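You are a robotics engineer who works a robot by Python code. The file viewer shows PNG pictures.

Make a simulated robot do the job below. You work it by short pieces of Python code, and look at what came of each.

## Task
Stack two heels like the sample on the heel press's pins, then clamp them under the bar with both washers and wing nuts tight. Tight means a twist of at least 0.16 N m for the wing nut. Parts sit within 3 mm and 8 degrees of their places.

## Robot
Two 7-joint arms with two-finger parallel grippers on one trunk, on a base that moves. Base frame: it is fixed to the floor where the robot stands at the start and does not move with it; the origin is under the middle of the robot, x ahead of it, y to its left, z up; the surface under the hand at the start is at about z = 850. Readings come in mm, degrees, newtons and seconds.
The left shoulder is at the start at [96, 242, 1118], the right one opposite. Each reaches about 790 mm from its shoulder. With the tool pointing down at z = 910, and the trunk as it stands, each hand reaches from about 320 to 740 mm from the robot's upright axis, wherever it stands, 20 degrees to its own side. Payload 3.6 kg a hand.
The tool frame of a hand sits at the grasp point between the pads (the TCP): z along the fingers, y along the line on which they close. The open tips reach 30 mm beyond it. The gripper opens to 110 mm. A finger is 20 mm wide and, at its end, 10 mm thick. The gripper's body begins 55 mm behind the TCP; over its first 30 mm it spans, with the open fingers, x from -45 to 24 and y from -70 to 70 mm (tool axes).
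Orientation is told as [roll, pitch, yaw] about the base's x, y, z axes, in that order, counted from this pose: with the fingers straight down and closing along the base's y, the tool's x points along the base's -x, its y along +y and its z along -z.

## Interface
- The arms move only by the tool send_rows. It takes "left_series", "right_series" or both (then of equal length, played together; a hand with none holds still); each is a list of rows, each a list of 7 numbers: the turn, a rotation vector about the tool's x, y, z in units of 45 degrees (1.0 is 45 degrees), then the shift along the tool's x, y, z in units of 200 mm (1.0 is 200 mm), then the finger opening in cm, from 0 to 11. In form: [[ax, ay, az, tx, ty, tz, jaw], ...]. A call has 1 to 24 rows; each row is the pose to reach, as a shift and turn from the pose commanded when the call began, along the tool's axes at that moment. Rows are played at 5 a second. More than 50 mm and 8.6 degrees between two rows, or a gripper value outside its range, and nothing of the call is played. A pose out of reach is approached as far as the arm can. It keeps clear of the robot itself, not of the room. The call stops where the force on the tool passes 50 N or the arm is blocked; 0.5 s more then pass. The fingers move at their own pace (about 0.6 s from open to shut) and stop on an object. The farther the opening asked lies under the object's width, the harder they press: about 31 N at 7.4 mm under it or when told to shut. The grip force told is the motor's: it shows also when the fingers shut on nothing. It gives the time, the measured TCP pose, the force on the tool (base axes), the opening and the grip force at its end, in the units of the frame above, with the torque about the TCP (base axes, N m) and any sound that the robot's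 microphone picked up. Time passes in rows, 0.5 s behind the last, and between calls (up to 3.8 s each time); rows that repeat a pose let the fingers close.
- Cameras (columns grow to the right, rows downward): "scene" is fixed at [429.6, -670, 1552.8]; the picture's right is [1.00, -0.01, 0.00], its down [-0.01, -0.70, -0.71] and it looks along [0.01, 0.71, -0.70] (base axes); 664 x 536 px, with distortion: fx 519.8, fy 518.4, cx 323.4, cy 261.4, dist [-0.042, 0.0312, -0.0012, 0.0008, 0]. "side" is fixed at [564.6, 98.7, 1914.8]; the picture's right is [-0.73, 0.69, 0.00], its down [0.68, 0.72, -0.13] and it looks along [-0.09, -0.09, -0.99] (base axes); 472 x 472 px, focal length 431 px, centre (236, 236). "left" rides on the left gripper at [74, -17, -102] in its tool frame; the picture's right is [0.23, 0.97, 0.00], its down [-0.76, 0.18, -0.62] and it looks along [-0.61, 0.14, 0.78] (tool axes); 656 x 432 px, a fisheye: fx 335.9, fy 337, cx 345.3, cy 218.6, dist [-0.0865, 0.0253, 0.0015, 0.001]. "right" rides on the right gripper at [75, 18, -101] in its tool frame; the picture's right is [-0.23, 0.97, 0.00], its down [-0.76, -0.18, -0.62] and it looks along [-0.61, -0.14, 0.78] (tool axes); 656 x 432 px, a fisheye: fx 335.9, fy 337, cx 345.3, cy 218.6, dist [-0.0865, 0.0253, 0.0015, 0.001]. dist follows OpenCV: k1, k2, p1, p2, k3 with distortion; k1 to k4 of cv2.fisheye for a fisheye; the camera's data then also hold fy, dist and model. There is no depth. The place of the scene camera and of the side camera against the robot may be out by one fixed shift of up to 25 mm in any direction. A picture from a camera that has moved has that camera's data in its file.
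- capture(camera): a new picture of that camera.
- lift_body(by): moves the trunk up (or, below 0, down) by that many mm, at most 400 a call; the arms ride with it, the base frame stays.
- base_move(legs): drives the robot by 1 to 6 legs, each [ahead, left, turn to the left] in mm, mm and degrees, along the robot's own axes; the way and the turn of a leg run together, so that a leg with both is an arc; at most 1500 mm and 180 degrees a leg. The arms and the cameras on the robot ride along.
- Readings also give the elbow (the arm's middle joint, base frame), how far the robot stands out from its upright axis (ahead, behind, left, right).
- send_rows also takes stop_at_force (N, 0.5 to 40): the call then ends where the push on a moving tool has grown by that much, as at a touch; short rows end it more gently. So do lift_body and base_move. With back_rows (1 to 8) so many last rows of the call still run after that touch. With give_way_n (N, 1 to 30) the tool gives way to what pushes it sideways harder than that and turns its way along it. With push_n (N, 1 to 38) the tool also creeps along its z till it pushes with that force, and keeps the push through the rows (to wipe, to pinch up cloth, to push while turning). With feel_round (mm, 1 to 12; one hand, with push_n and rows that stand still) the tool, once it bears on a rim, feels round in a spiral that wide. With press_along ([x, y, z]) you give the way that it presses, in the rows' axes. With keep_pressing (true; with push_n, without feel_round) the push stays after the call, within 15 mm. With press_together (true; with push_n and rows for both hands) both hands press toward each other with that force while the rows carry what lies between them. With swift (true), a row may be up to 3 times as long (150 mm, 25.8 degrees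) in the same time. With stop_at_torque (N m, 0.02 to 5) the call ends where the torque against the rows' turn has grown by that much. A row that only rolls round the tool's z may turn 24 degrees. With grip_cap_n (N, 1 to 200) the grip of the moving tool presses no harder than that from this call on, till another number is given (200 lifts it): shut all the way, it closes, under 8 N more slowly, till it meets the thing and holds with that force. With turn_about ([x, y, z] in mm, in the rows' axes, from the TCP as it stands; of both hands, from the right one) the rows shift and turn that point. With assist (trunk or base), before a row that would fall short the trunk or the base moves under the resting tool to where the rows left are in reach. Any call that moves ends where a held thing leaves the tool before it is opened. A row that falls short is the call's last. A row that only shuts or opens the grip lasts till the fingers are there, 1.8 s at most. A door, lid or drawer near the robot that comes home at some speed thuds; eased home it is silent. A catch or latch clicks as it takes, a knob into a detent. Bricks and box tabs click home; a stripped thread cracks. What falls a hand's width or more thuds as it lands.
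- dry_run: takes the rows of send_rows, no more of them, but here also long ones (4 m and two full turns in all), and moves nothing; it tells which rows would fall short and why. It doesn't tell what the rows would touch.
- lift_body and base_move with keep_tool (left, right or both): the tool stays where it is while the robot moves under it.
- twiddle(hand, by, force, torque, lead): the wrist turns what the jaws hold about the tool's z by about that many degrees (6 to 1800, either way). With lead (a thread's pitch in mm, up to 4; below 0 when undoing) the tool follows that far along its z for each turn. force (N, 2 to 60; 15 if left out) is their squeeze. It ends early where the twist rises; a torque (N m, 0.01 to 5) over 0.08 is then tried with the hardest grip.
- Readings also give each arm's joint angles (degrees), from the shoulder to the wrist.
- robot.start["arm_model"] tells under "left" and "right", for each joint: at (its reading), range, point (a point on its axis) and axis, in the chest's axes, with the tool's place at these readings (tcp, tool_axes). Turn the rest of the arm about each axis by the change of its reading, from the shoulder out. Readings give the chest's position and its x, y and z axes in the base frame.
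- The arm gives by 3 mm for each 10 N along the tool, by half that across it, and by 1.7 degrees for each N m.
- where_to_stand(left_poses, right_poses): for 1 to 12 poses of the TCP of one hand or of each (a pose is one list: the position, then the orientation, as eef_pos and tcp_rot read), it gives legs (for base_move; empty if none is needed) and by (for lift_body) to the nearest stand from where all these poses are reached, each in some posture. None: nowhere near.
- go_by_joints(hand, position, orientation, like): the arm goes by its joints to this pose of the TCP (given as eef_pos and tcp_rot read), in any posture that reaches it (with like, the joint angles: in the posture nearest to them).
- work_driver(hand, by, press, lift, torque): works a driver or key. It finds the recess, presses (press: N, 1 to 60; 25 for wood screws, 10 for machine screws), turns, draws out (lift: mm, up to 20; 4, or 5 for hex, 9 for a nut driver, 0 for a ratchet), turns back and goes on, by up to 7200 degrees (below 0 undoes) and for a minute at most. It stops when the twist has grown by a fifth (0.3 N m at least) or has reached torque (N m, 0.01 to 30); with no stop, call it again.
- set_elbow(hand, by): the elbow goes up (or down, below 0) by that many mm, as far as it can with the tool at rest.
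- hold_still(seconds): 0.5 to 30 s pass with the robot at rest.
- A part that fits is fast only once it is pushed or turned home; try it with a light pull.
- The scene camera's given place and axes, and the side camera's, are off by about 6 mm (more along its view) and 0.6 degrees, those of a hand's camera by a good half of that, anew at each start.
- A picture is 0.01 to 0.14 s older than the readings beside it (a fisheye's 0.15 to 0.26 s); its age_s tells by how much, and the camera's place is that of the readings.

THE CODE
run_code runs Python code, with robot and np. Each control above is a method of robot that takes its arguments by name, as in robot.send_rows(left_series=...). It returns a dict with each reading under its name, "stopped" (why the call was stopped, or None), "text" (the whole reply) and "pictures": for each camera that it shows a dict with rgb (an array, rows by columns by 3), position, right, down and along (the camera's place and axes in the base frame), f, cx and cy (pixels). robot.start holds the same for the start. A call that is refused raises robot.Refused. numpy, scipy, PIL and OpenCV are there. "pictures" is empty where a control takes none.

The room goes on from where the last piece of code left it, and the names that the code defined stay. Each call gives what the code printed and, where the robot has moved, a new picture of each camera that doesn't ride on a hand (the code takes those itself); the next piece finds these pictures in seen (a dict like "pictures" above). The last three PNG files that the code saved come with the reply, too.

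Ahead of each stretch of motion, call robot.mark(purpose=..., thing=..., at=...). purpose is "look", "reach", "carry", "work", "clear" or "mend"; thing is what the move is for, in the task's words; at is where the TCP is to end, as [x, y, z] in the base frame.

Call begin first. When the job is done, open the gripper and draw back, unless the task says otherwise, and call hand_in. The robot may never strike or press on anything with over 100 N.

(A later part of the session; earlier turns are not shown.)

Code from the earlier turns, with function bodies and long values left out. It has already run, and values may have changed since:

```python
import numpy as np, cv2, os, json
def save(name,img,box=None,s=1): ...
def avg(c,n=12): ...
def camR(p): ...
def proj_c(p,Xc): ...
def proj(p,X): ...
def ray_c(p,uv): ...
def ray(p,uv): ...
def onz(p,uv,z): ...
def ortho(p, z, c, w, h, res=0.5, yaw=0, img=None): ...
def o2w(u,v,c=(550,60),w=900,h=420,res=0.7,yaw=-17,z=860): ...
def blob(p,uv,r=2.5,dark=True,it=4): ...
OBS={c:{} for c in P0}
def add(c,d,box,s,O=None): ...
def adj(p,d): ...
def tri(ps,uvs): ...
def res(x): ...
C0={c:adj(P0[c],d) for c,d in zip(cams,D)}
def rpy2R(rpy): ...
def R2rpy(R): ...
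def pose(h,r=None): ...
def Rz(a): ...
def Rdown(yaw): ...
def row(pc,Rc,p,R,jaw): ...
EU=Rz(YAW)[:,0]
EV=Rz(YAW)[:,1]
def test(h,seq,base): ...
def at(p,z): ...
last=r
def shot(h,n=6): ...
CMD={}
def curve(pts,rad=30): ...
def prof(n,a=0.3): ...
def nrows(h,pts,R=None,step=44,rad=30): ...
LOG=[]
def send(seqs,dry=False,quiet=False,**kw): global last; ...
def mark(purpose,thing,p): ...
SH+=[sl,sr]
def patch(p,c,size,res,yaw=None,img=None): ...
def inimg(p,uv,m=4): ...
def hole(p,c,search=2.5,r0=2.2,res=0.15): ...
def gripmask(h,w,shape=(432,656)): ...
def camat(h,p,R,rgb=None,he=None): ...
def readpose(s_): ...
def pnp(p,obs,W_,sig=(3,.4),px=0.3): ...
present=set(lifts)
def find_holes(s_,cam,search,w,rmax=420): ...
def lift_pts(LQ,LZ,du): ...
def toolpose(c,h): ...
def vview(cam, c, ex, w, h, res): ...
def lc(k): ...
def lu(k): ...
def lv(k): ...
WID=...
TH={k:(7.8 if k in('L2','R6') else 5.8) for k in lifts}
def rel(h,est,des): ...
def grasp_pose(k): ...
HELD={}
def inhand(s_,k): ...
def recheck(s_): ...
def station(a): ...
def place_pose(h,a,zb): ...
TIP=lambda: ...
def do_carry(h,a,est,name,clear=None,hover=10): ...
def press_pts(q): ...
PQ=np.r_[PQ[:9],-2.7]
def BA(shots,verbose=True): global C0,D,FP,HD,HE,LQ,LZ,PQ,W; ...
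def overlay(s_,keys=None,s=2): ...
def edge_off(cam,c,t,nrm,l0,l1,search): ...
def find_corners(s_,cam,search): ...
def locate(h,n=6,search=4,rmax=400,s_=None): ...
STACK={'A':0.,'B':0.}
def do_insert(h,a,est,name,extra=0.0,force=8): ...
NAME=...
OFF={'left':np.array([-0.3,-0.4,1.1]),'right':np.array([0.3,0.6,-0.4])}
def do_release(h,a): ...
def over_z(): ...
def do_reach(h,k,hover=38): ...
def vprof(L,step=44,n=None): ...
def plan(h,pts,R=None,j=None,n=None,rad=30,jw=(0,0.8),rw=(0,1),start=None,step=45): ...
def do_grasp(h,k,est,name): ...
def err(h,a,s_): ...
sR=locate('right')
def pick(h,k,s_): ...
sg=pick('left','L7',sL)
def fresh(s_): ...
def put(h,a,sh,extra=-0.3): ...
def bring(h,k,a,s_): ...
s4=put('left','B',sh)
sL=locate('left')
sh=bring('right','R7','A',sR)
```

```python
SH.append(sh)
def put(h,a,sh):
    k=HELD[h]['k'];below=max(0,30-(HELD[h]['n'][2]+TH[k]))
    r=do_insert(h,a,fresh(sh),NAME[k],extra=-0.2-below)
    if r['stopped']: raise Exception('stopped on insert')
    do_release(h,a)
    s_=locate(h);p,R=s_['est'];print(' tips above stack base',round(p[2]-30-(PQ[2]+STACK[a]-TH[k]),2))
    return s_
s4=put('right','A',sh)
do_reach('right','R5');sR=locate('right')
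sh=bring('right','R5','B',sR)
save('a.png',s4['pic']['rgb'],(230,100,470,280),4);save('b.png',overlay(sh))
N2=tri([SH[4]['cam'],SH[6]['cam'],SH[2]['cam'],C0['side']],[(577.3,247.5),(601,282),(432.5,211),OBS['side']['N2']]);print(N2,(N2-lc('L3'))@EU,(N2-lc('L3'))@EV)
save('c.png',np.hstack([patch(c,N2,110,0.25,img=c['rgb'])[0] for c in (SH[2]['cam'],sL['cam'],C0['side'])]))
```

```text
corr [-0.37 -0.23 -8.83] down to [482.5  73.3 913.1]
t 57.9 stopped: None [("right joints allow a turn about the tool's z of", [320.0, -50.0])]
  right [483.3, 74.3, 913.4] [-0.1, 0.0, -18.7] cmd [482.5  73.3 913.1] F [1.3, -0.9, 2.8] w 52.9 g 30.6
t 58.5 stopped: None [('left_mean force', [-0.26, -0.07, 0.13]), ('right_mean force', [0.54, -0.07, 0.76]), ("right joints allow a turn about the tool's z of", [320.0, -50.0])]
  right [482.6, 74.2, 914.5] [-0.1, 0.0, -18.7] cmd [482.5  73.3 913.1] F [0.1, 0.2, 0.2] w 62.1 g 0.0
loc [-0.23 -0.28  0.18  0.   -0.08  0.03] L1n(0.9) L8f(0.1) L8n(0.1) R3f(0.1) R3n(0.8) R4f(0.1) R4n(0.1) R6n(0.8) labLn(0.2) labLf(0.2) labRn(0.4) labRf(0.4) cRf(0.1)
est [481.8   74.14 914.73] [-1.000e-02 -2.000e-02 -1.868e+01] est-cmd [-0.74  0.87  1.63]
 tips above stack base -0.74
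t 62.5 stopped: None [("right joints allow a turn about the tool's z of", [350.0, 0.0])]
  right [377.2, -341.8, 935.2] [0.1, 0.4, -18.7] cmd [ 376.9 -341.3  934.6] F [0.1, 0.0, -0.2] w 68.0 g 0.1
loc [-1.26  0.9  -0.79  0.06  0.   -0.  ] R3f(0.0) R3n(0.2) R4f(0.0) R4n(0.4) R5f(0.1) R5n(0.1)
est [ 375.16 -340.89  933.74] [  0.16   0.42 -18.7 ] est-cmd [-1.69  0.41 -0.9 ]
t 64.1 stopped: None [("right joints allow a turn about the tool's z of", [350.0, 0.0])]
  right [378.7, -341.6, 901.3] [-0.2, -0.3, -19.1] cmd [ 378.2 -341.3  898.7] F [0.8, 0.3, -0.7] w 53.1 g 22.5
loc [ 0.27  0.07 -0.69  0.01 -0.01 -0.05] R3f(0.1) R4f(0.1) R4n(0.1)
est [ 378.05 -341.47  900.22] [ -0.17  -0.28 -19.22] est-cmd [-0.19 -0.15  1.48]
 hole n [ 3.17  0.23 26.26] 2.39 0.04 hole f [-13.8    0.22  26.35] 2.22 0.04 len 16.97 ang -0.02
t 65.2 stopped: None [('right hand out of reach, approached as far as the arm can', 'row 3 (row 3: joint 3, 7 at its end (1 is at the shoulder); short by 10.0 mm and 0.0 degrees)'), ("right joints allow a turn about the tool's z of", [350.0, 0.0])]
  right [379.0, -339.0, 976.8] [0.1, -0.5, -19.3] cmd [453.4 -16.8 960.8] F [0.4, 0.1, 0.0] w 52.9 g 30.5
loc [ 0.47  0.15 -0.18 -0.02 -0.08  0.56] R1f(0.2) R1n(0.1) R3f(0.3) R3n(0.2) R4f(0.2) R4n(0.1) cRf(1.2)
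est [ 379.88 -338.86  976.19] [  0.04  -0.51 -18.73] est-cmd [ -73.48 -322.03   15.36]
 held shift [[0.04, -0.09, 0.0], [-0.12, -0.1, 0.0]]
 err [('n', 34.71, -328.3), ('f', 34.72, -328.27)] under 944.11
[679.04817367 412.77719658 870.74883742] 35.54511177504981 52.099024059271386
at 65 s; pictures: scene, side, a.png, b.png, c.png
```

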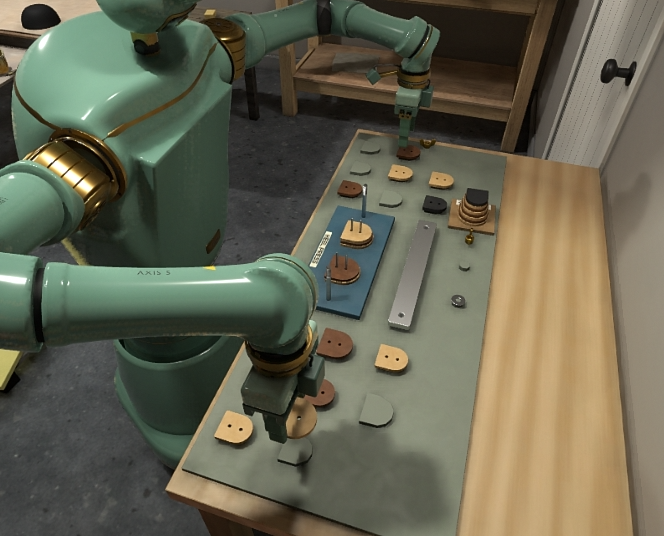

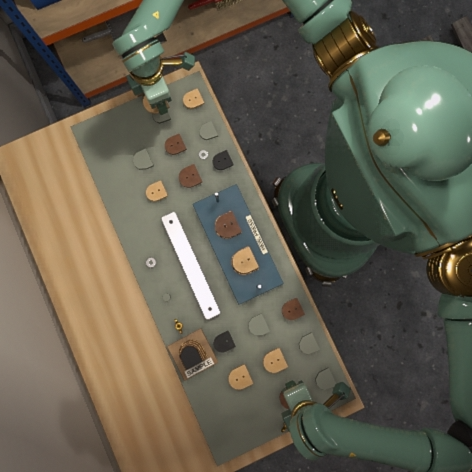

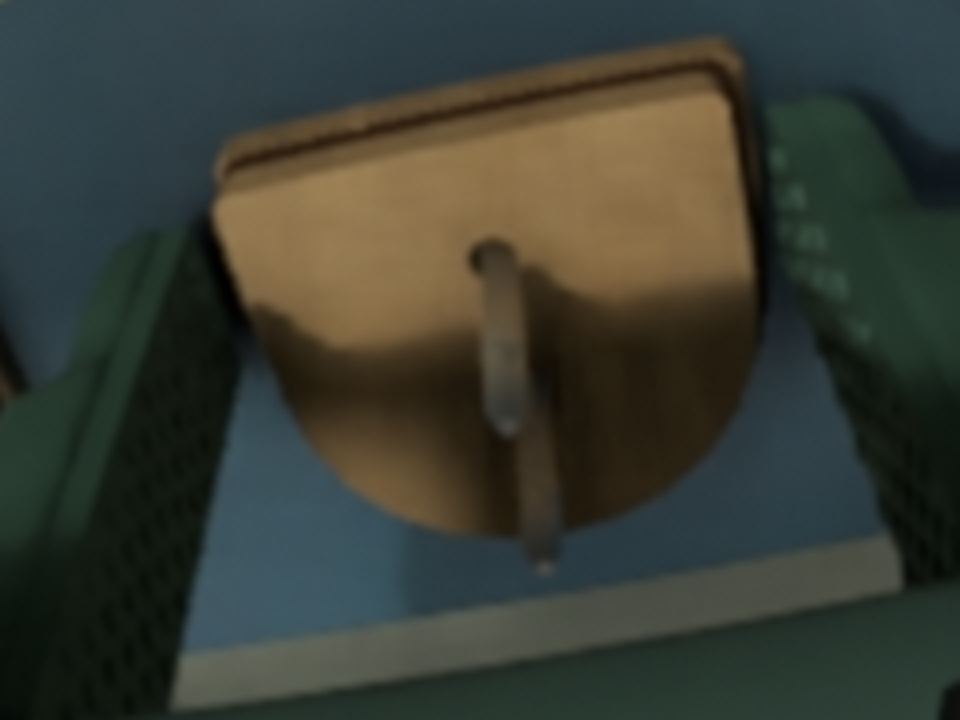

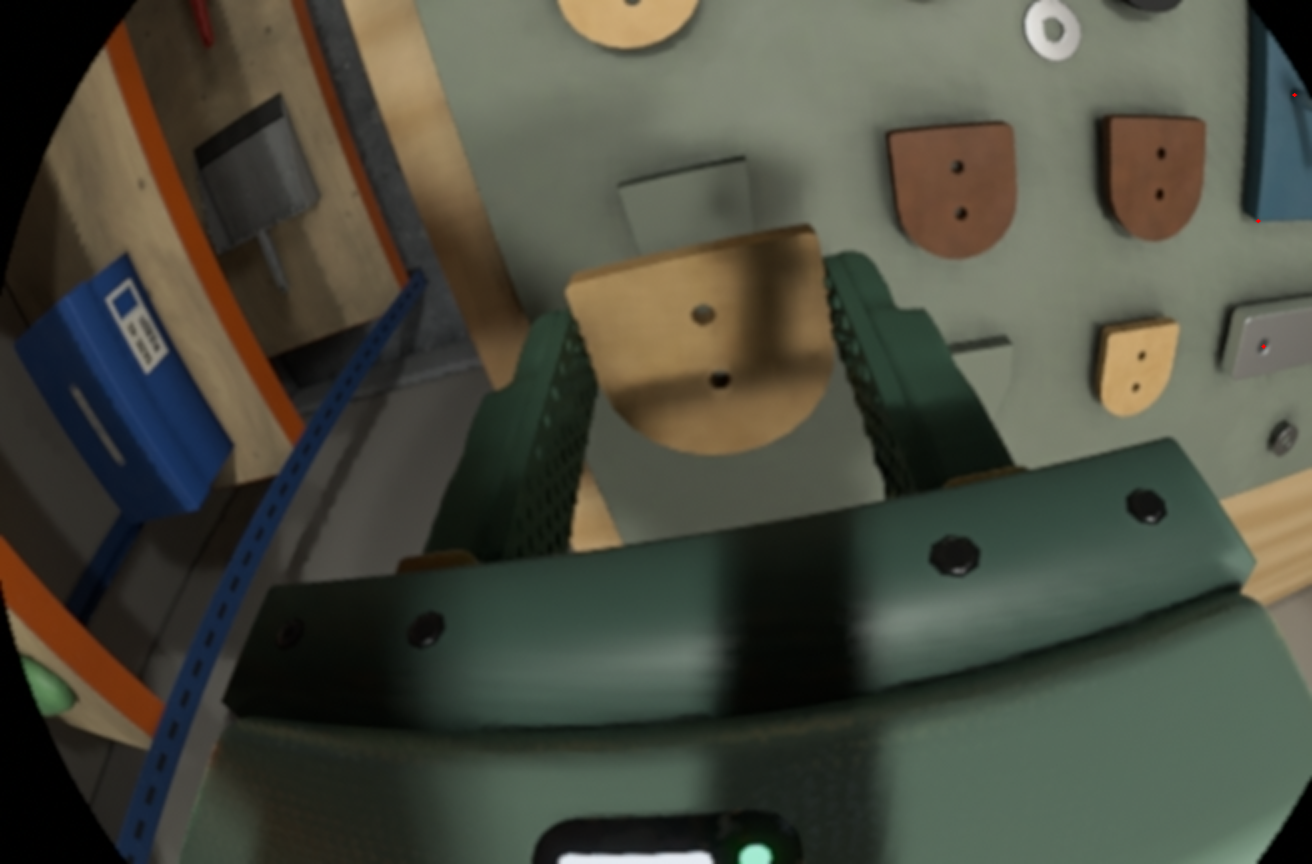

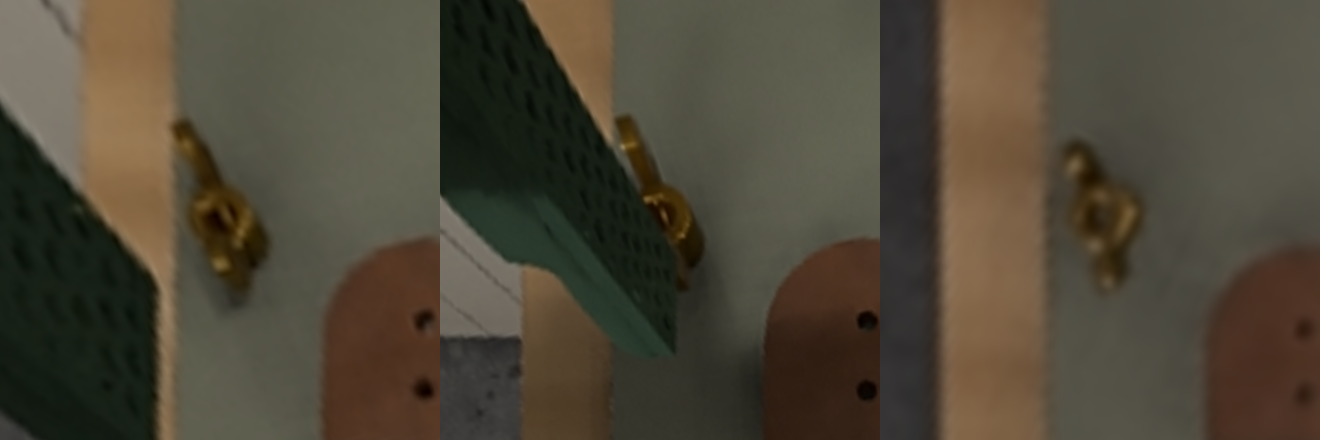

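```python
print(last['text'])
CMD['right']['p']=sh['est'][0]-np.array([-0.2,0,0.5]);CMD['right']['R']=Rdown(-18.9)
for r_,c_ in LOG:
    print(r_['time_s'],r_['right_joint angles'],r_['right_elbow'])
p,R=rel('right',sh['est'],place_pose('right','B',TIP()+10));c=CMD['right']['p']
seq=plan('right',[c+(p-c)*[.5,.5,0]+[0,0,23],at(p,999),p],R,rad=32)
print(send({'right':seq},dry=True))
```

```text
time_s: 65.2
left_eef_pos: [621.7, 377.1, 936.6]
left_tcp_rot: [0.0, -0.2, -18.9]
left_wrist_force: [-0.1, -0.8, -0.2]
left_moment: [-0.02, 0.0, 0.0]
left_width: 64.9
left_grip_force: 0.0
left_joint angles: [94.2, 71.7, -78.4, 109.2, 127.0, -115.6, 75.3]
left_elbow: [436.7, 597.4, 1104.6]
right_eef_pos: [379.0, -339.0, 976.8]
right_tcp_rot: [0.1, -0.5, -19.3]
right_wrist_force: [0.4, 0.1, 0.0]
right_moment: [0.04, 0.05, 0.03]
right_width: 52.9
right_grip_force: 30.5
right_joint angles: [154.6, 61.5, -147.1, 108.8, -97.7, 89.3, -172.5]
right_elbow: [98.5, -381.8, 1227.6]
right hand out of reach, approached as far as the arm can: row 3 (row 3: joint 3, 7 at its end (1 is at the shoulder); short by 10.0 mm and 0.0 degrees)
right joints allow a turn about the tool's z of: [350.0, 0.0]
trunk travel left (down, up): [-235.0, 528.0]
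robot x, y, heading: [56.3, 169.3, -18.4]
stands out: [521.0, 299.0, 597.0, 586.0]
chest position: [128.8, 143.9, 1120.9]
chest axes: [[0.9257, -0.3119, -0.214], [0.3194, 0.9476, 0.0004], [0.2027, -0.0688, 0.9768]]
5.1 [119.6, 48.0, -111.9, 92.6, -108.1, 96.9, -167.9] [211.6, -363.6, 1177.6]
7.0 [119.6, 48.0, -111.9, 92.6, -108.1, 96.9, -167.9] [211.6, -363.6, 1177.6]
9.3 [119.6, 48.0, -111.9, 92.6, -108.1, 96.9, -167.9] [212.8, -363.5, 1175.5]
11.9 [119.6, 48.0, -111.9, 92.6, -108.1, 96.9, -167.9] [212.8, -363.5, 1175.5]
13.2 [119.6, 48.0, -111.9, 92.6, -108.1, 96.9, -167.9] [212.8, -363.5, 1175.5]
16.1 [119.5, 47.9, -111.9, 92.5, -108.1, 96.8, -167.8] [212.8, -363.5, 1175.5]
18.1 [113.6, 47.5, -112.1, 90.8, -109.2, 91.2, -165.6] [218.8, -366.0, 1154.1]
20.9 [117.0, 21.9, -100.0, 110.8, -108.6, 97.5, -122.6] [316.1, -267.5, 1189.9]
23.8 [110.9, 21.2, -103.9, 110.7, -113.6, 92.1, -119.2] [325.1, -269.4, 1157.7]
24.3 [110.9, 21.3, -103.9, 110.8, -113.7, 92.1, -119.1] [325.1, -269.4, 1157.7]
26.9 [124.3, 71.9, -112.9, 134.6, -117.9, 101.1, -150.0] [89.4, -401.3, 1151.9]
28.5 [124.3, 71.9, -112.9, 134.6, -117.9, 101.2, -150.0] [89.4, -401.3, 1151.9]
31.2 [124.2, 71.9, -112.9, 134.5, -117.9, 101.0, -150.0] [91.3, -399.6, 1154.6]
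33.6 [124.2, 71.9, -112.9, 134.5, -117.9, 101.0, -150.0] [91.3, -399.6, 1154.6]
34.2 [124.2, 71.9, -112.9, 134.5, -117.9, 101.0, -150.0] [91.3, -399.6, 1154.6]
37.3 [124.1, 71.9, -112.9, 134.5, -117.9, 101.0, -149.5] [88.1, -402.8, 1153.9]
40.2 [124.1, 71.9, -112.9, 134.5, -117.9, 101.0, -149.5] [88.1, -402.8, 1153.9]
44.2 [124.4, 72.0, -112.7, 134.6, -117.8, 101.3, -149.6] [89.7, -401.8, 1153.6]
46.6 [124.2, 71.9, -112.8, 134.6, -117.8, 101.1, -149.6] [91.6, -402.0, 1153.5]
47.3 [124.2, 71.9, -112.8, 134.6, -117.8, 101.1, -149.5] [91.6, -402.0, 1153.5]
50.7 [124.1, 71.9, -112.9, 134.5, -117.9, 101.0, -149.5] [91.6, -402.0, 1153.5]
52.6 [118.3, 71.7, -115.0, 133.7, -121.7, 95.2, -146.9] [92.2, -402.9, 1140.1]
55.7 [116.0, 4.6, -98.8, 95.6, -106.6, 97.5, -120.1] [358.3, -184.2, 1188.2]
57.9 [111.4, 4.2, -102.0, 96.2, -109.9, 93.1, -117.4] [364.4, -183.0, 1163.2]
58.5 [111.3, 4.2, -102.0, 96.2, -109.9, 93.0, -117.4] [364.2, -184.7, 1160.4]
62.5 [142.1, 66.3, -137.5, 109.3, -105.4, 90.4, -171.5] [100.6, -396.6, 1189.1]
64.1 [127.7, 68.5, -126.7, 108.9, -112.0, 89.3, -168.7] [102.7, -397.7, 1163.8]
65.2 [154.6, 61.5, -147.1, 108.8, -97.7, 89.3, -172.5] [98.5, -381.8, 1227.6]
every row is in reach
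at 65 s; pictures: scene, side
```

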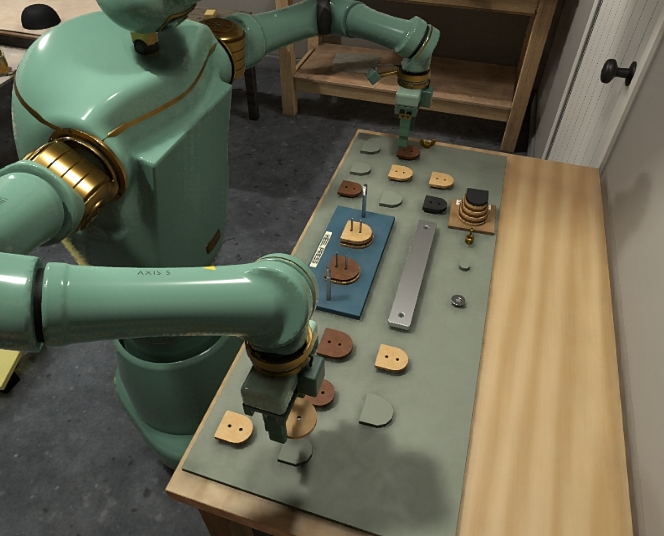

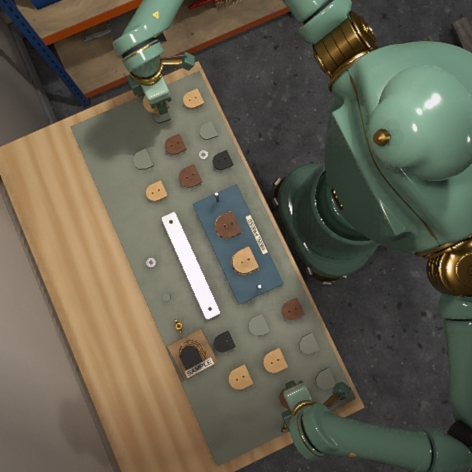

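```python
_send=send
def send(seqs,dry=False,**kw):
    r=_send(seqs,dry=dry,**kw)
    if not dry:
        for k in r:
            if 'out of reach' in k:
                h=k.split()[0];CMD[h]['p']=pose(h)[0];raise Exception(k)
    return r
def ctr(): return np.array([PQ[0],PQ[1],PQ[2]])
def vv(p): return (np.array(p)-ctr())@EV
def shoulder_pt(far,near,zt):
    """point on the way, outside the post, from where the hand is at full height"""
    a,b=vv(far),vv(near)
    if abs(a)<235: return [at(far,zt)]
    t=(np.sign(a)*180-a)/(b-a);return [at(far,max(far[2]+12,940)),at(far+(near-far)*t,zt)]
def do_carry(h,a,est,name,hover=10):
    p,R=rel(h,est,place_pose(h,a,TIP()+hover));c=CMD[h]['p'];zt=over_z()+2
    seq=plan(h,shoulder_pt(c,p,zt)+[at(p,zt),p],R,rad=32)
    t=send({h:seq},dry=True)
    if 'every row' not in t: print(t);raise Exception(t)
    mark('carry',name,p);return send({h:seq})
def do_reach(h,k,hover=38):
    p,R=grasp_pose(k);p=p+[0,0,hover]-OFF[h];c=CMD[h]['p'];zt=over_z()
    Rc=Rz(R2rpy(R)[2]-PQ[3])@CMD[h]['R'] if k!='R6' else CMD[h]['R']
    sp=shoulder_pt(p,c,zt)[::-1]
    if len(sp)==2: sp[1]=at(p,p[2]+22)
    seq=plan(h,[at(c,zt)]+sp+[p],Rc,WID[k]+14,rad=40,jw=(0.3,0.8))
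    t=send({h:seq},dry=True)
    if 'every row' not in t: print(t);raise Exception(t)
    mark('reach',NAME[k],p);return send({h:seq})
mark('carry',NAME['R5'],p);send({'right':seq})
sh=locate('right');recheck(sh);err('right','B',sh)
save('b.png',overlay(sh))
```

```text
t 68.0 stopped: None [("right joints allow a turn about the tool's z of", [320.0, -50.0])]
  right [453.7, -14.9, 960.5] [-0.3, 0.0, -19.3] cmd [453.4 -17.  961.8] F [0.5, -0.4, 0.6] w 52.9 g 29.9
loc [ 0.66 -0.29  0.42 -0.01  0.   -0.11] L2f(0.2) L2n(0.2) R3f(0.3) R3n(0.2) R4f(0.1) R4n(0.0) R6f(0.6) R6n(1.4) R8f(0.3) R8n(0.3) labLn(0.0) labLf(0.3) labRn(0.1) labRf(0.4) cLf(0.3)
est [453.77 -15.56 960.87] [-3.500e-01  1.000e-02 -1.937e+01] est-cmd [ 0.39  1.42 -0.94]
 held shift [[-0.14, -0.12, 0.0], [-0.18, -0.11, 0.0]]
 err [('n', 0.09, 1.41), ('f', 0.1, 1.25)] under 928.81
at 68 s; pictures: scene, side, b.png
```

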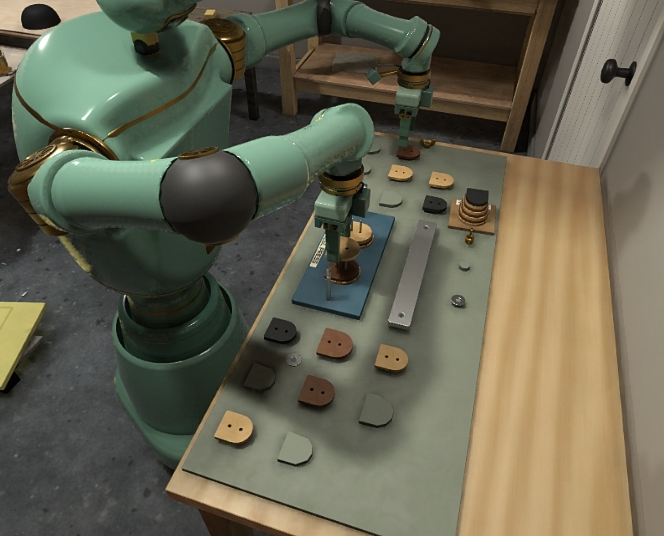

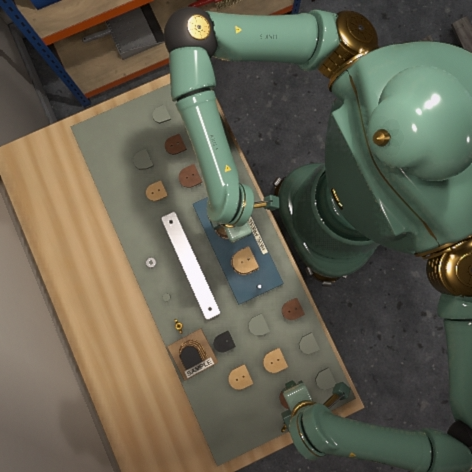

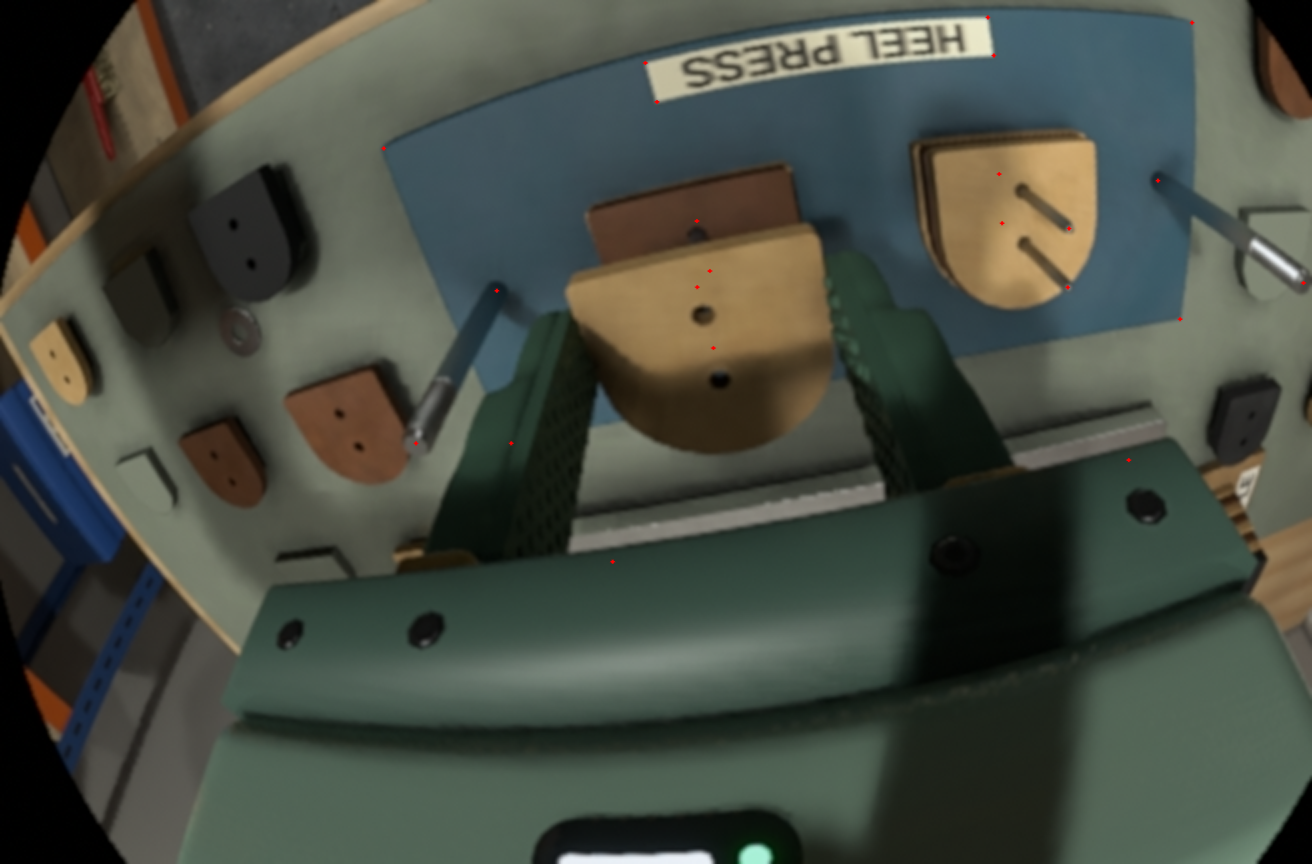

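```python
_put=put
def put(h,a,sh):
    s_=_put(h,a,sh);OFF[h]=s_['est'][0]-CMD[h]['p'];return s_
s4=put('right','B',sh)
do_reach('right','R3');sR=locate('right')
sh=bring('left','L3','A',sL)
print({h:R2rpy(CMD[h]['R']).round(2) for h in CMD})
save('a.png',s4['pic']['rgb'],(230,100,470,280),4);save('b.png',overlay(sh));save('c.png',sR['pic']['rgb'],s=2)
```

```text
corr [-0.59 -1.42 -4.56] down to [452.8 -18.4 918.7]
t 70.1 stopped: None [("right joints allow a turn about the tool's z of", [320.0, -50.0])]
  right [453.2, -15.4, 918.2] [0.1, 0.0, -18.9] cmd [452.8 -18.4 918.7] F [-0.8, 0.2, 1.9] w 52.9 g 30.1
t 70.7 stopped: None [('left_mean force', [-0.19, -0.02, 0.11]), ('right_mean force', [-0.24, -0.04, 1.04]), ("right joints allow a turn about the tool's z of", [320.0, -50.0])]
  right [452.8, -16.6, 916.7] [0.1, -0.1, -18.8] cmd [452.8 -18.4 918.7] F [-0.3, 0.5, 0.1] w 62.1 g 0.0
loc [ 0.14 -0.39  0.26 -0.02  0.05 -0.02] L2n(0.5) R3f(0.1) R3n(0.1) R4f(0.2) R4n(0.2) R6f(0.5) R6n(1.3) labLn(0.1) labLf(0.2) labRn(0.1) labRf(0.4) cLf(0.2)
est [453.05 -16.66 917.02] [  0.05   0.02 -18.76] est-cmd [ 0.26  1.74 -1.7 ]
 tips above stack base 1.55
t 73.2 stopped: None [("right joints allow a turn about the tool's z of", [340.0, -30.0])]
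  right [435.6, -172.1, 936.9] [0.2, -0.1, -18.9] cmd [ 435.1 -173.2  937.5] F [-0.6, 0.0, -0.4] w 65.9 g 0.0
loc [ 0.01  0.28 -0.17  0.06 -0.01 -0.12] R1n(0.3) R3n(0.4) R4f(0.2) R4n(0.2) R8f(0.2) R8n(0.2)
est [ 435.13 -172.07  937.29] [ 2.100e-01  1.000e-02 -1.898e+01] est-cmd [ 0.08  1.17 -0.25]
t 75.0 stopped: None [("left joints allow a turn about the tool's z of", [250.0, -100.0])]
  left [623.2, 377.2, 896.3] [0.2, -0.1, -18.9] cmd [622.1 377.1 895.5] F [-0.1, -0.7, -0.7] w 49.5 g 30.7
loc [-1.24 -0.22  0.   -0.01  0.02  0.02] L2n(0.0) L4f(0.1) L4n(0.1)
est [622.31 377.26 896.64] [  0.16  -0.12 -18.87] est-cmd [0.16 0.12 1.13]
 hole n [ 1.69 -0.34 22.7 ] 2.43 0.05 hole f [-15.32  -0.3   22.73] 2.49 0.07 len 17.01 ang 0.11
t 77.9 stopped: None [("left joints allow a turn about the tool's z of", [330.0, -100.0])]
  left [481.0, 76.0, 959.7] [-0.4, 0.1, -18.8] cmd [482.7  74.5 957.6] F [0.1, 0.2, 0.2] w 49.5 g 30.3
loc [ 0.06 -0.45  1.05  0.01  0.02  0.03] L4f(0.1) L4n(0.1) L8f(0.1) L8n(0.1) R1f(0.1) R1n(0.2) R3n(0.3) labLn(0.0) labLf(0.2) labRn(0.1) labRf(0.1) cRf(0.4)
est [481.73  75.73 959.24] [ -0.38   0.14 -18.79] est-cmd [-0.98  1.2   1.65]
 held shift [[-0.05, 0.06, 0.0], [-0.28, 0.05, 0.0]]
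 err [('n', -1.51, 0.49), ('f', -1.45, 0.54)] under 930.75
{'left': array([ -0.25,   0.04, -18.85]), 'right': array([  0.3 ,   0.5 , -18.88])}
at 78 s; pictures: scene, side, a.png, b.png, c.png
```

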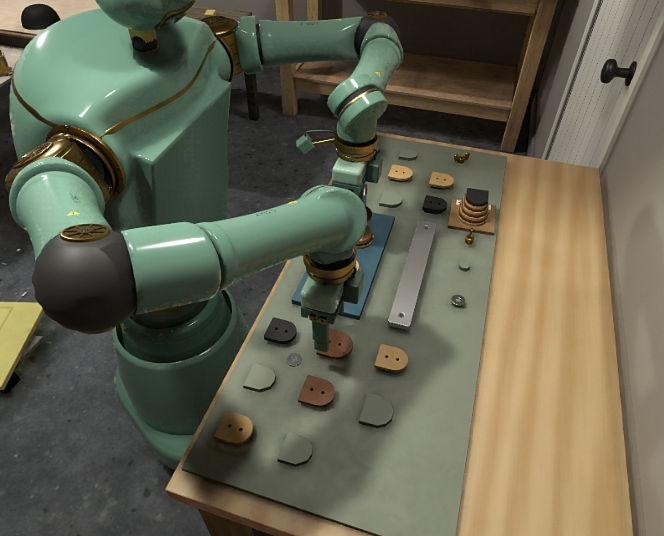

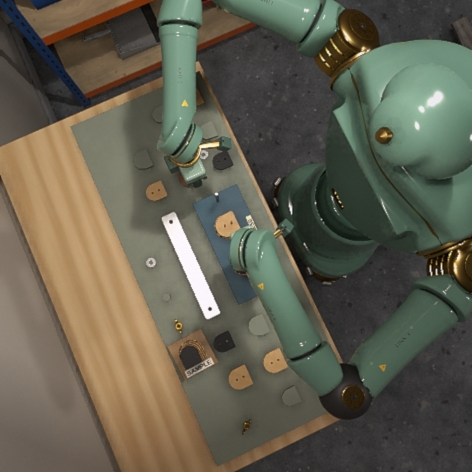

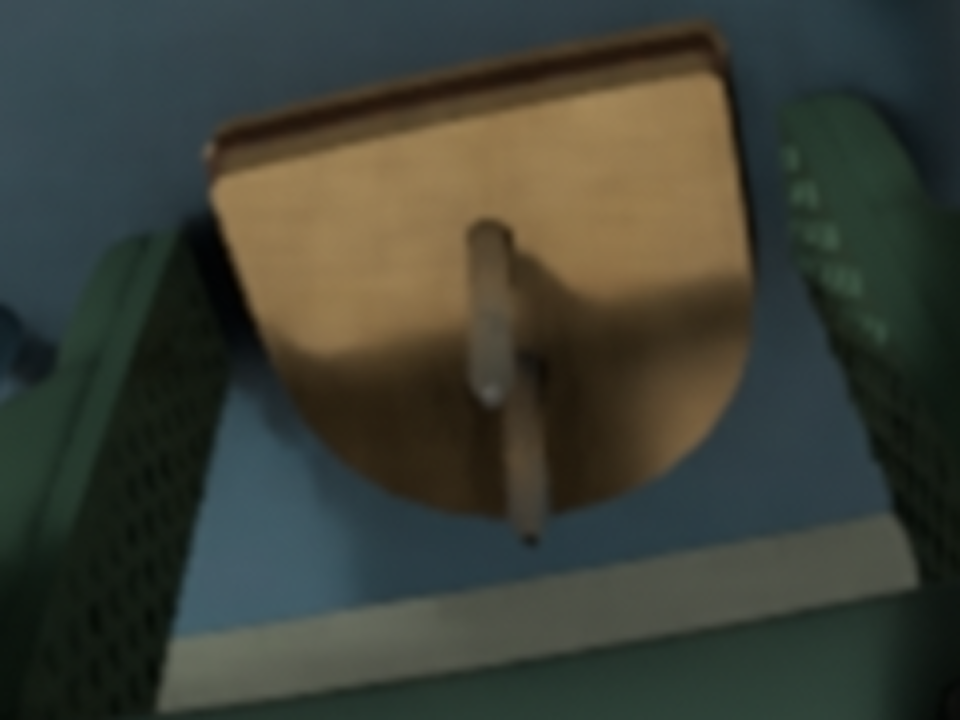

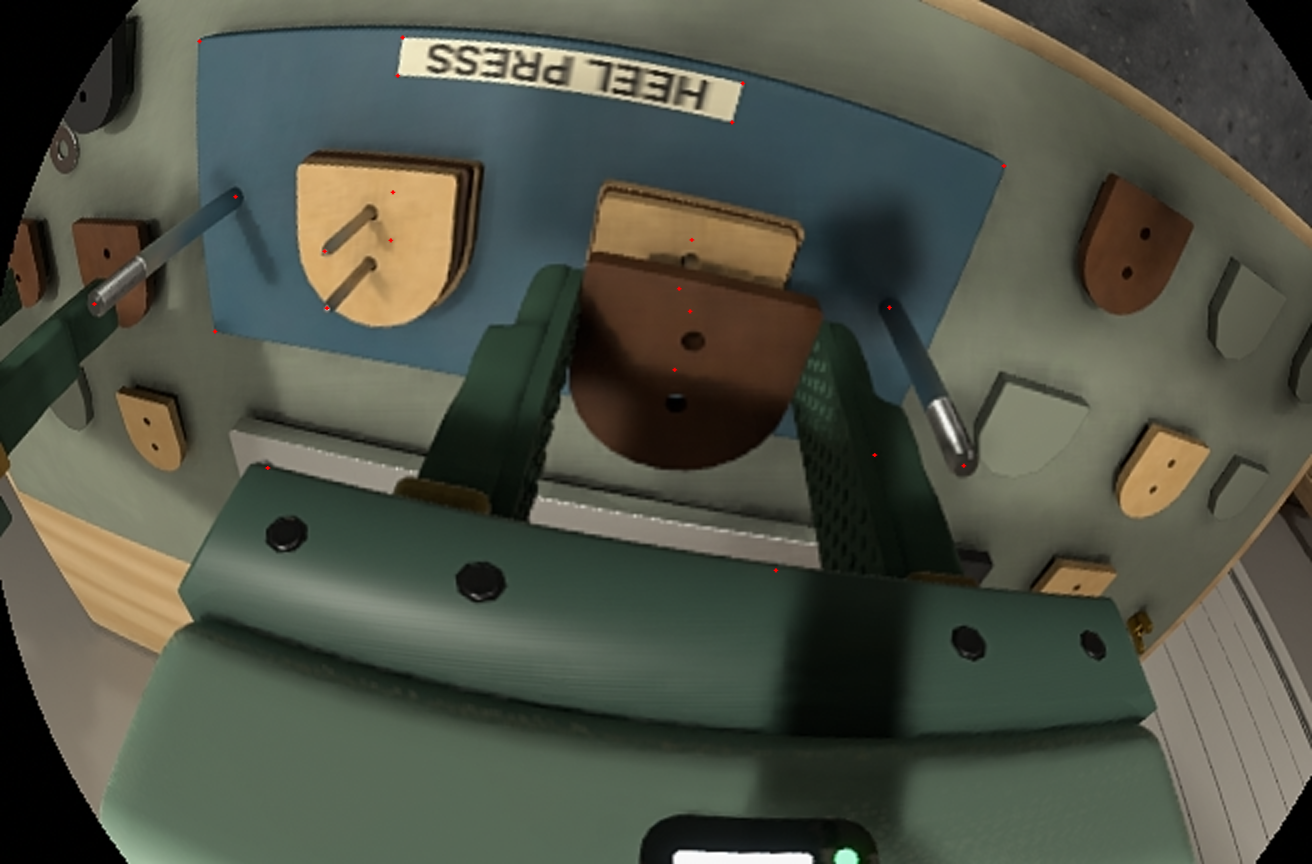

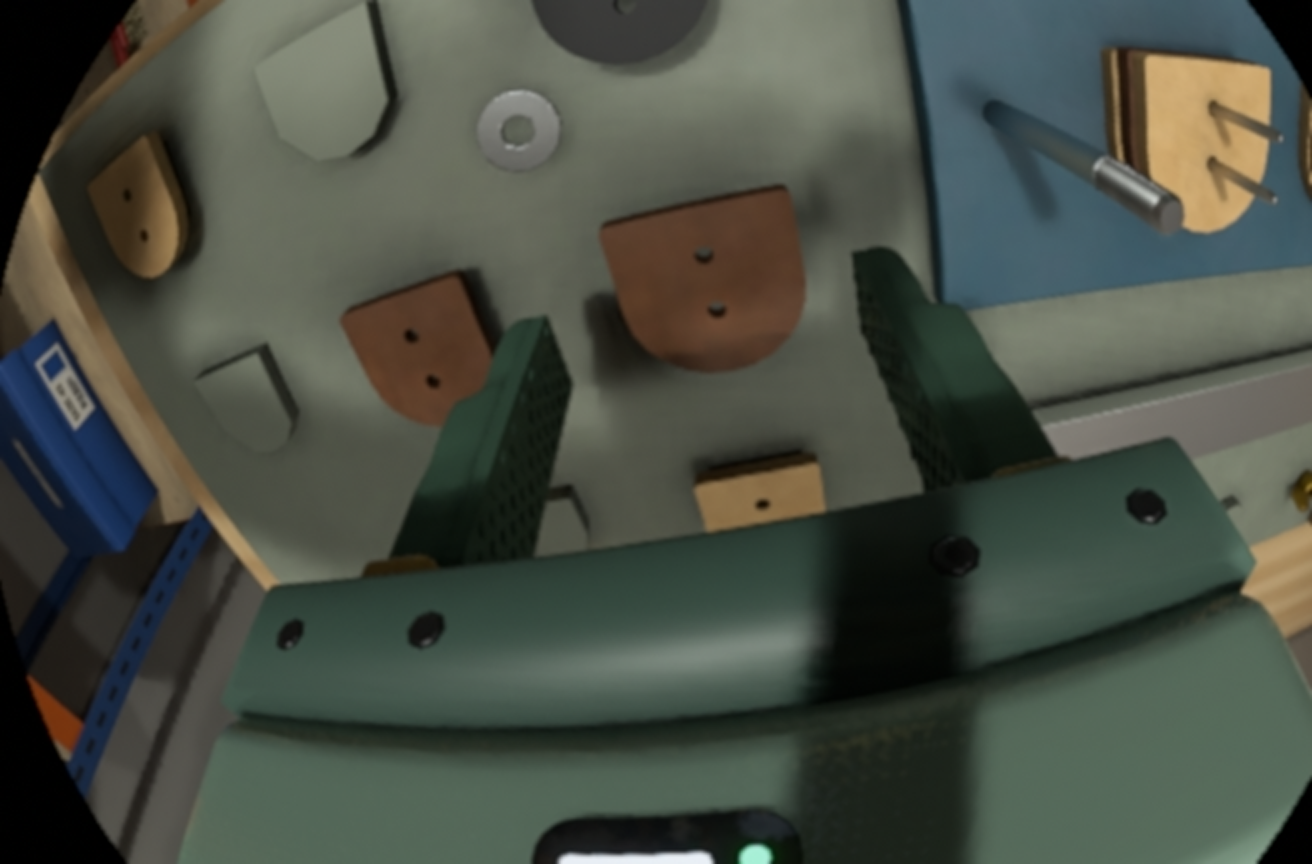

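```python
CMD['right']['R']=rpy2R([0.1,0.05,-18.88])
def fixed(c,n=8):
    q=dict(C0[c]);q['rgb']=avg(c,n)['rgb'];return q
fs=fixed('scene');fd=fixed('side')
N2=tri([fs,fd],[(461,157),(247,426)]);print(N2,(N2-ctr())@EU,vv(N2))
save('a.png',np.hstack([cv2.resize(fs['rgb'][135:180,435:490],None,fx=12,fy=12,interpolation=cv2.INTER_CUBIC),cv2.resize(fd['rgb'][404:449,222:272],None,fx=12,fy=12,interpolation=cv2.INTER_CUBIC)]))
save('b.png',(255*(sL['pic']['rgb']/255.)**0.7).astype(np.uint8),(50,215,140,320),10)
for r_,c_ in LOG[-3:]: print(r_['time_s'],r_['left_wrist_force'],[l for l in r_['text'].split('\n') if 'sound' in l or 'heard' in l])
```

```text
[748.77768763 350.54205668 869.77401171] 155.8804026823763 395.13858787757744
73.2 [0.2, 0.1, -0.6] []
75.0 [-0.1, -0.7, -0.7] []
77.9 [0.1, 0.2, 0.2] []
at 78 s; pictures: a.png, b.png
```

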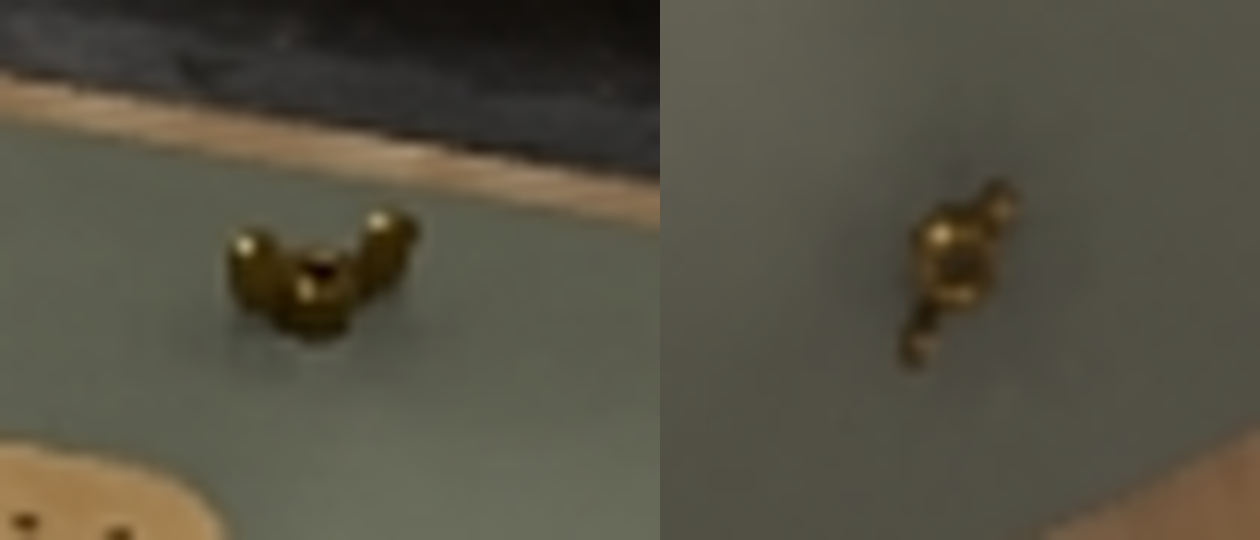

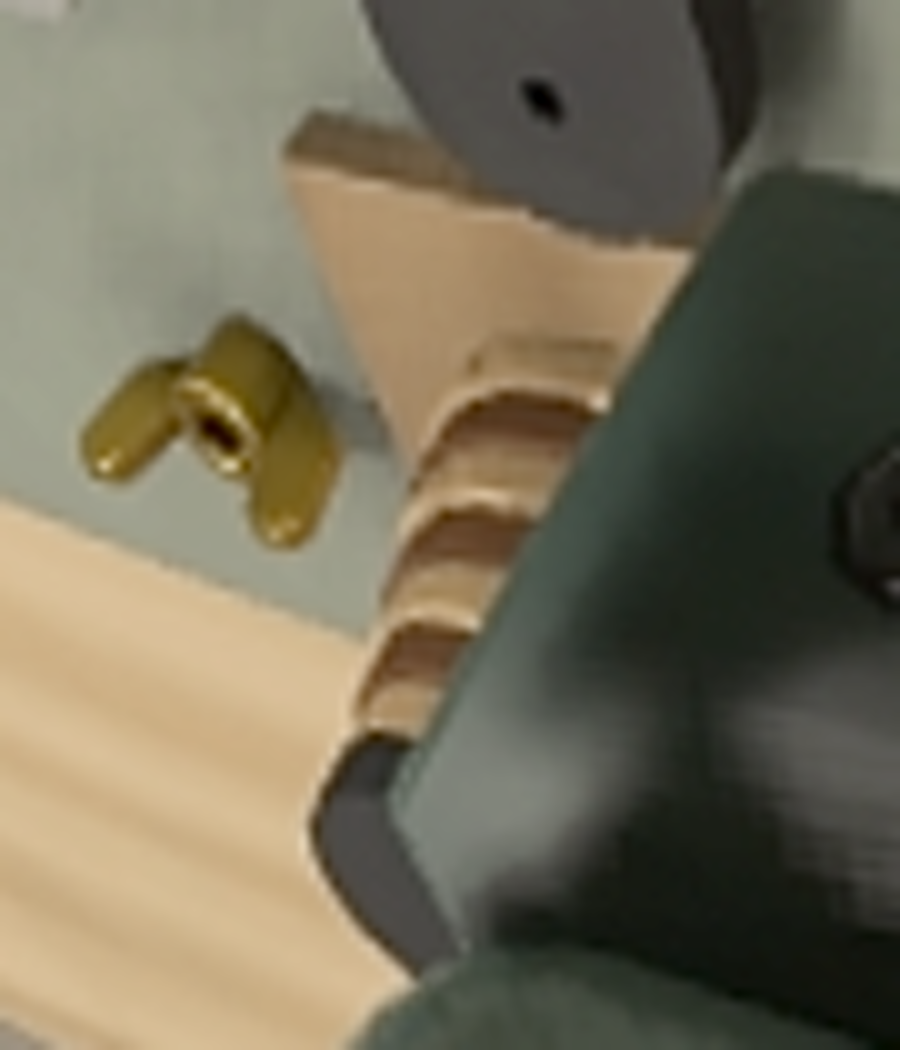

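```python
GR={}
_pick=pick
def pick(h,k,s_):
    sg=_pick(h,k,s_);GR[k]=sg;return sg
s4=put('left','A',sh)
do_reach('left','L4');sL=locate('left')
sh=bring('right','R3','B',sR)
save('a.png',s4['pic']['rgb'],(230,100,470,280),4);save('b.png',overlay(sh));save('c.png',sL['pic']['rgb'],s=2)
```

```text
corr [ 1.14 -1.08 -5.79] down to [483.9  73.5 920.6]
t 80.0 stopped: None [("left joints allow a turn about the tool's z of", [320.0, -100.0])]
  left [483.6, 74.0, 921.8] [0.0, 0.1, -18.8] cmd [483.9  73.5 920.6] F [-2.5, 1.4, -1.2] w 49.5 g 31.1
t 80.7 stopped: None [('left_mean force', [-0.85, 0.53, -0.45]), ('right_mean force', [0.08, 0.12, -0.04]), ("left joints allow a turn about the tool's z of", [320.0, -100.0])]
  left [485.3, 74.4, 922.9] [0.0, 0.1, -18.8] cmd [483.9  73.5 920.6] F [0.4, -0.3, -0.4] w 58.9 g 0.0
loc [-0.11  0.37  0.15  0.03  0.1  -0.  ] L4f(0.1) L4n(0.0) L8f(0.1) L8n(0.1) R1f(0.2) R1n(0.2) R3f(1.3) R3n(0.2) labLn(0.2) labLf(0.2) labRn(0.1) labRf(0.2) cRf(0.3)
est [484.63  74.52 922.07] [  0.09   0.2  -18.78] est-cmd [0.78 1.06 1.51]
 tips above stack base 0.8
t 83.3 stopped: None [("left joints allow a turn about the tool's z of", [290.0, -90.0])]
  left [592.8, 291.1, 934.6] [0.2, -0.1, -19.0] cmd [592.8 290.7 934.3] F [-0.7, -0.2, -0.9] w 61.9 g 0.0
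loc [-0.72 -1.53  2.33 -0.06  0.08 -0.13] L1n(0.2) L4f(0.2) L4n(0.2) cLf(0.2)
est [592.17 290.17 936.5 ] [  0.06  -0.02 -19.08] est-cmd [-0.63 -0.5   2.16]
t 85.1 stopped: None [("right joints allow a turn about the tool's z of", [340.0, -30.0])]
  right [434.9, -170.9, 897.2] [-0.1, 0.0, -19.4] cmd [ 435.2 -172.7  898.1] F [0.3, -0.4, 0.3] w 50.1 g 30.4
loc [-0.8   0.41 -0.36 -0.   -0.27  0.01] R4f(0.2) R4n(0.5) R8f(0.2) R8n(0.1) cRf(0.2)
est [ 433.92 -170.86  897.59] [ -0.06  -0.18 -19.35] est-cmd [-1.32  1.81 -0.5 ]
 hole n [ 0.29  0.03 23.65] 2.28 0.12 hole f [-16.74   0.19  23.7 ] 2.31 0.07 len 17.04 ang 0.54
t 87.4 stopped: None [("right joints allow a turn about the tool's z of", [320.0, -50.0])]
  right [452.6, -15.7, 956.7] [-0.1, 0.3, -19.4] cmd [451.8 -17.7 960.2] F [0.5, -0.6, 0.2] w 50.1 g 30.5
loc [ 0.59  0.05  2.22  0.01 -0.01  0.  ] L2f(0.3) L2n(0.2) R4f(0.2) R4n(0.1) R6f(0.8) R6n(1.6) R8f(0.3) R8n(0.2) labLn(0.0) labLf(0.3) labRn(0.0) labRf(0.3) cLf(0.3)
est [453.01 -16.24 959.77] [ -0.14   0.34 -19.38] est-cmd [ 1.22  1.47 -0.41]
 held shift [[0.12, 0.07, 0.0], [-0.38, -0.14, 0.0]]
 err [('n', 2.33, 0.4), ('f', 2.42, 0.4)] under 930.33
at 87 s; pictures: scene, side, a.png, b.png, c.png
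```

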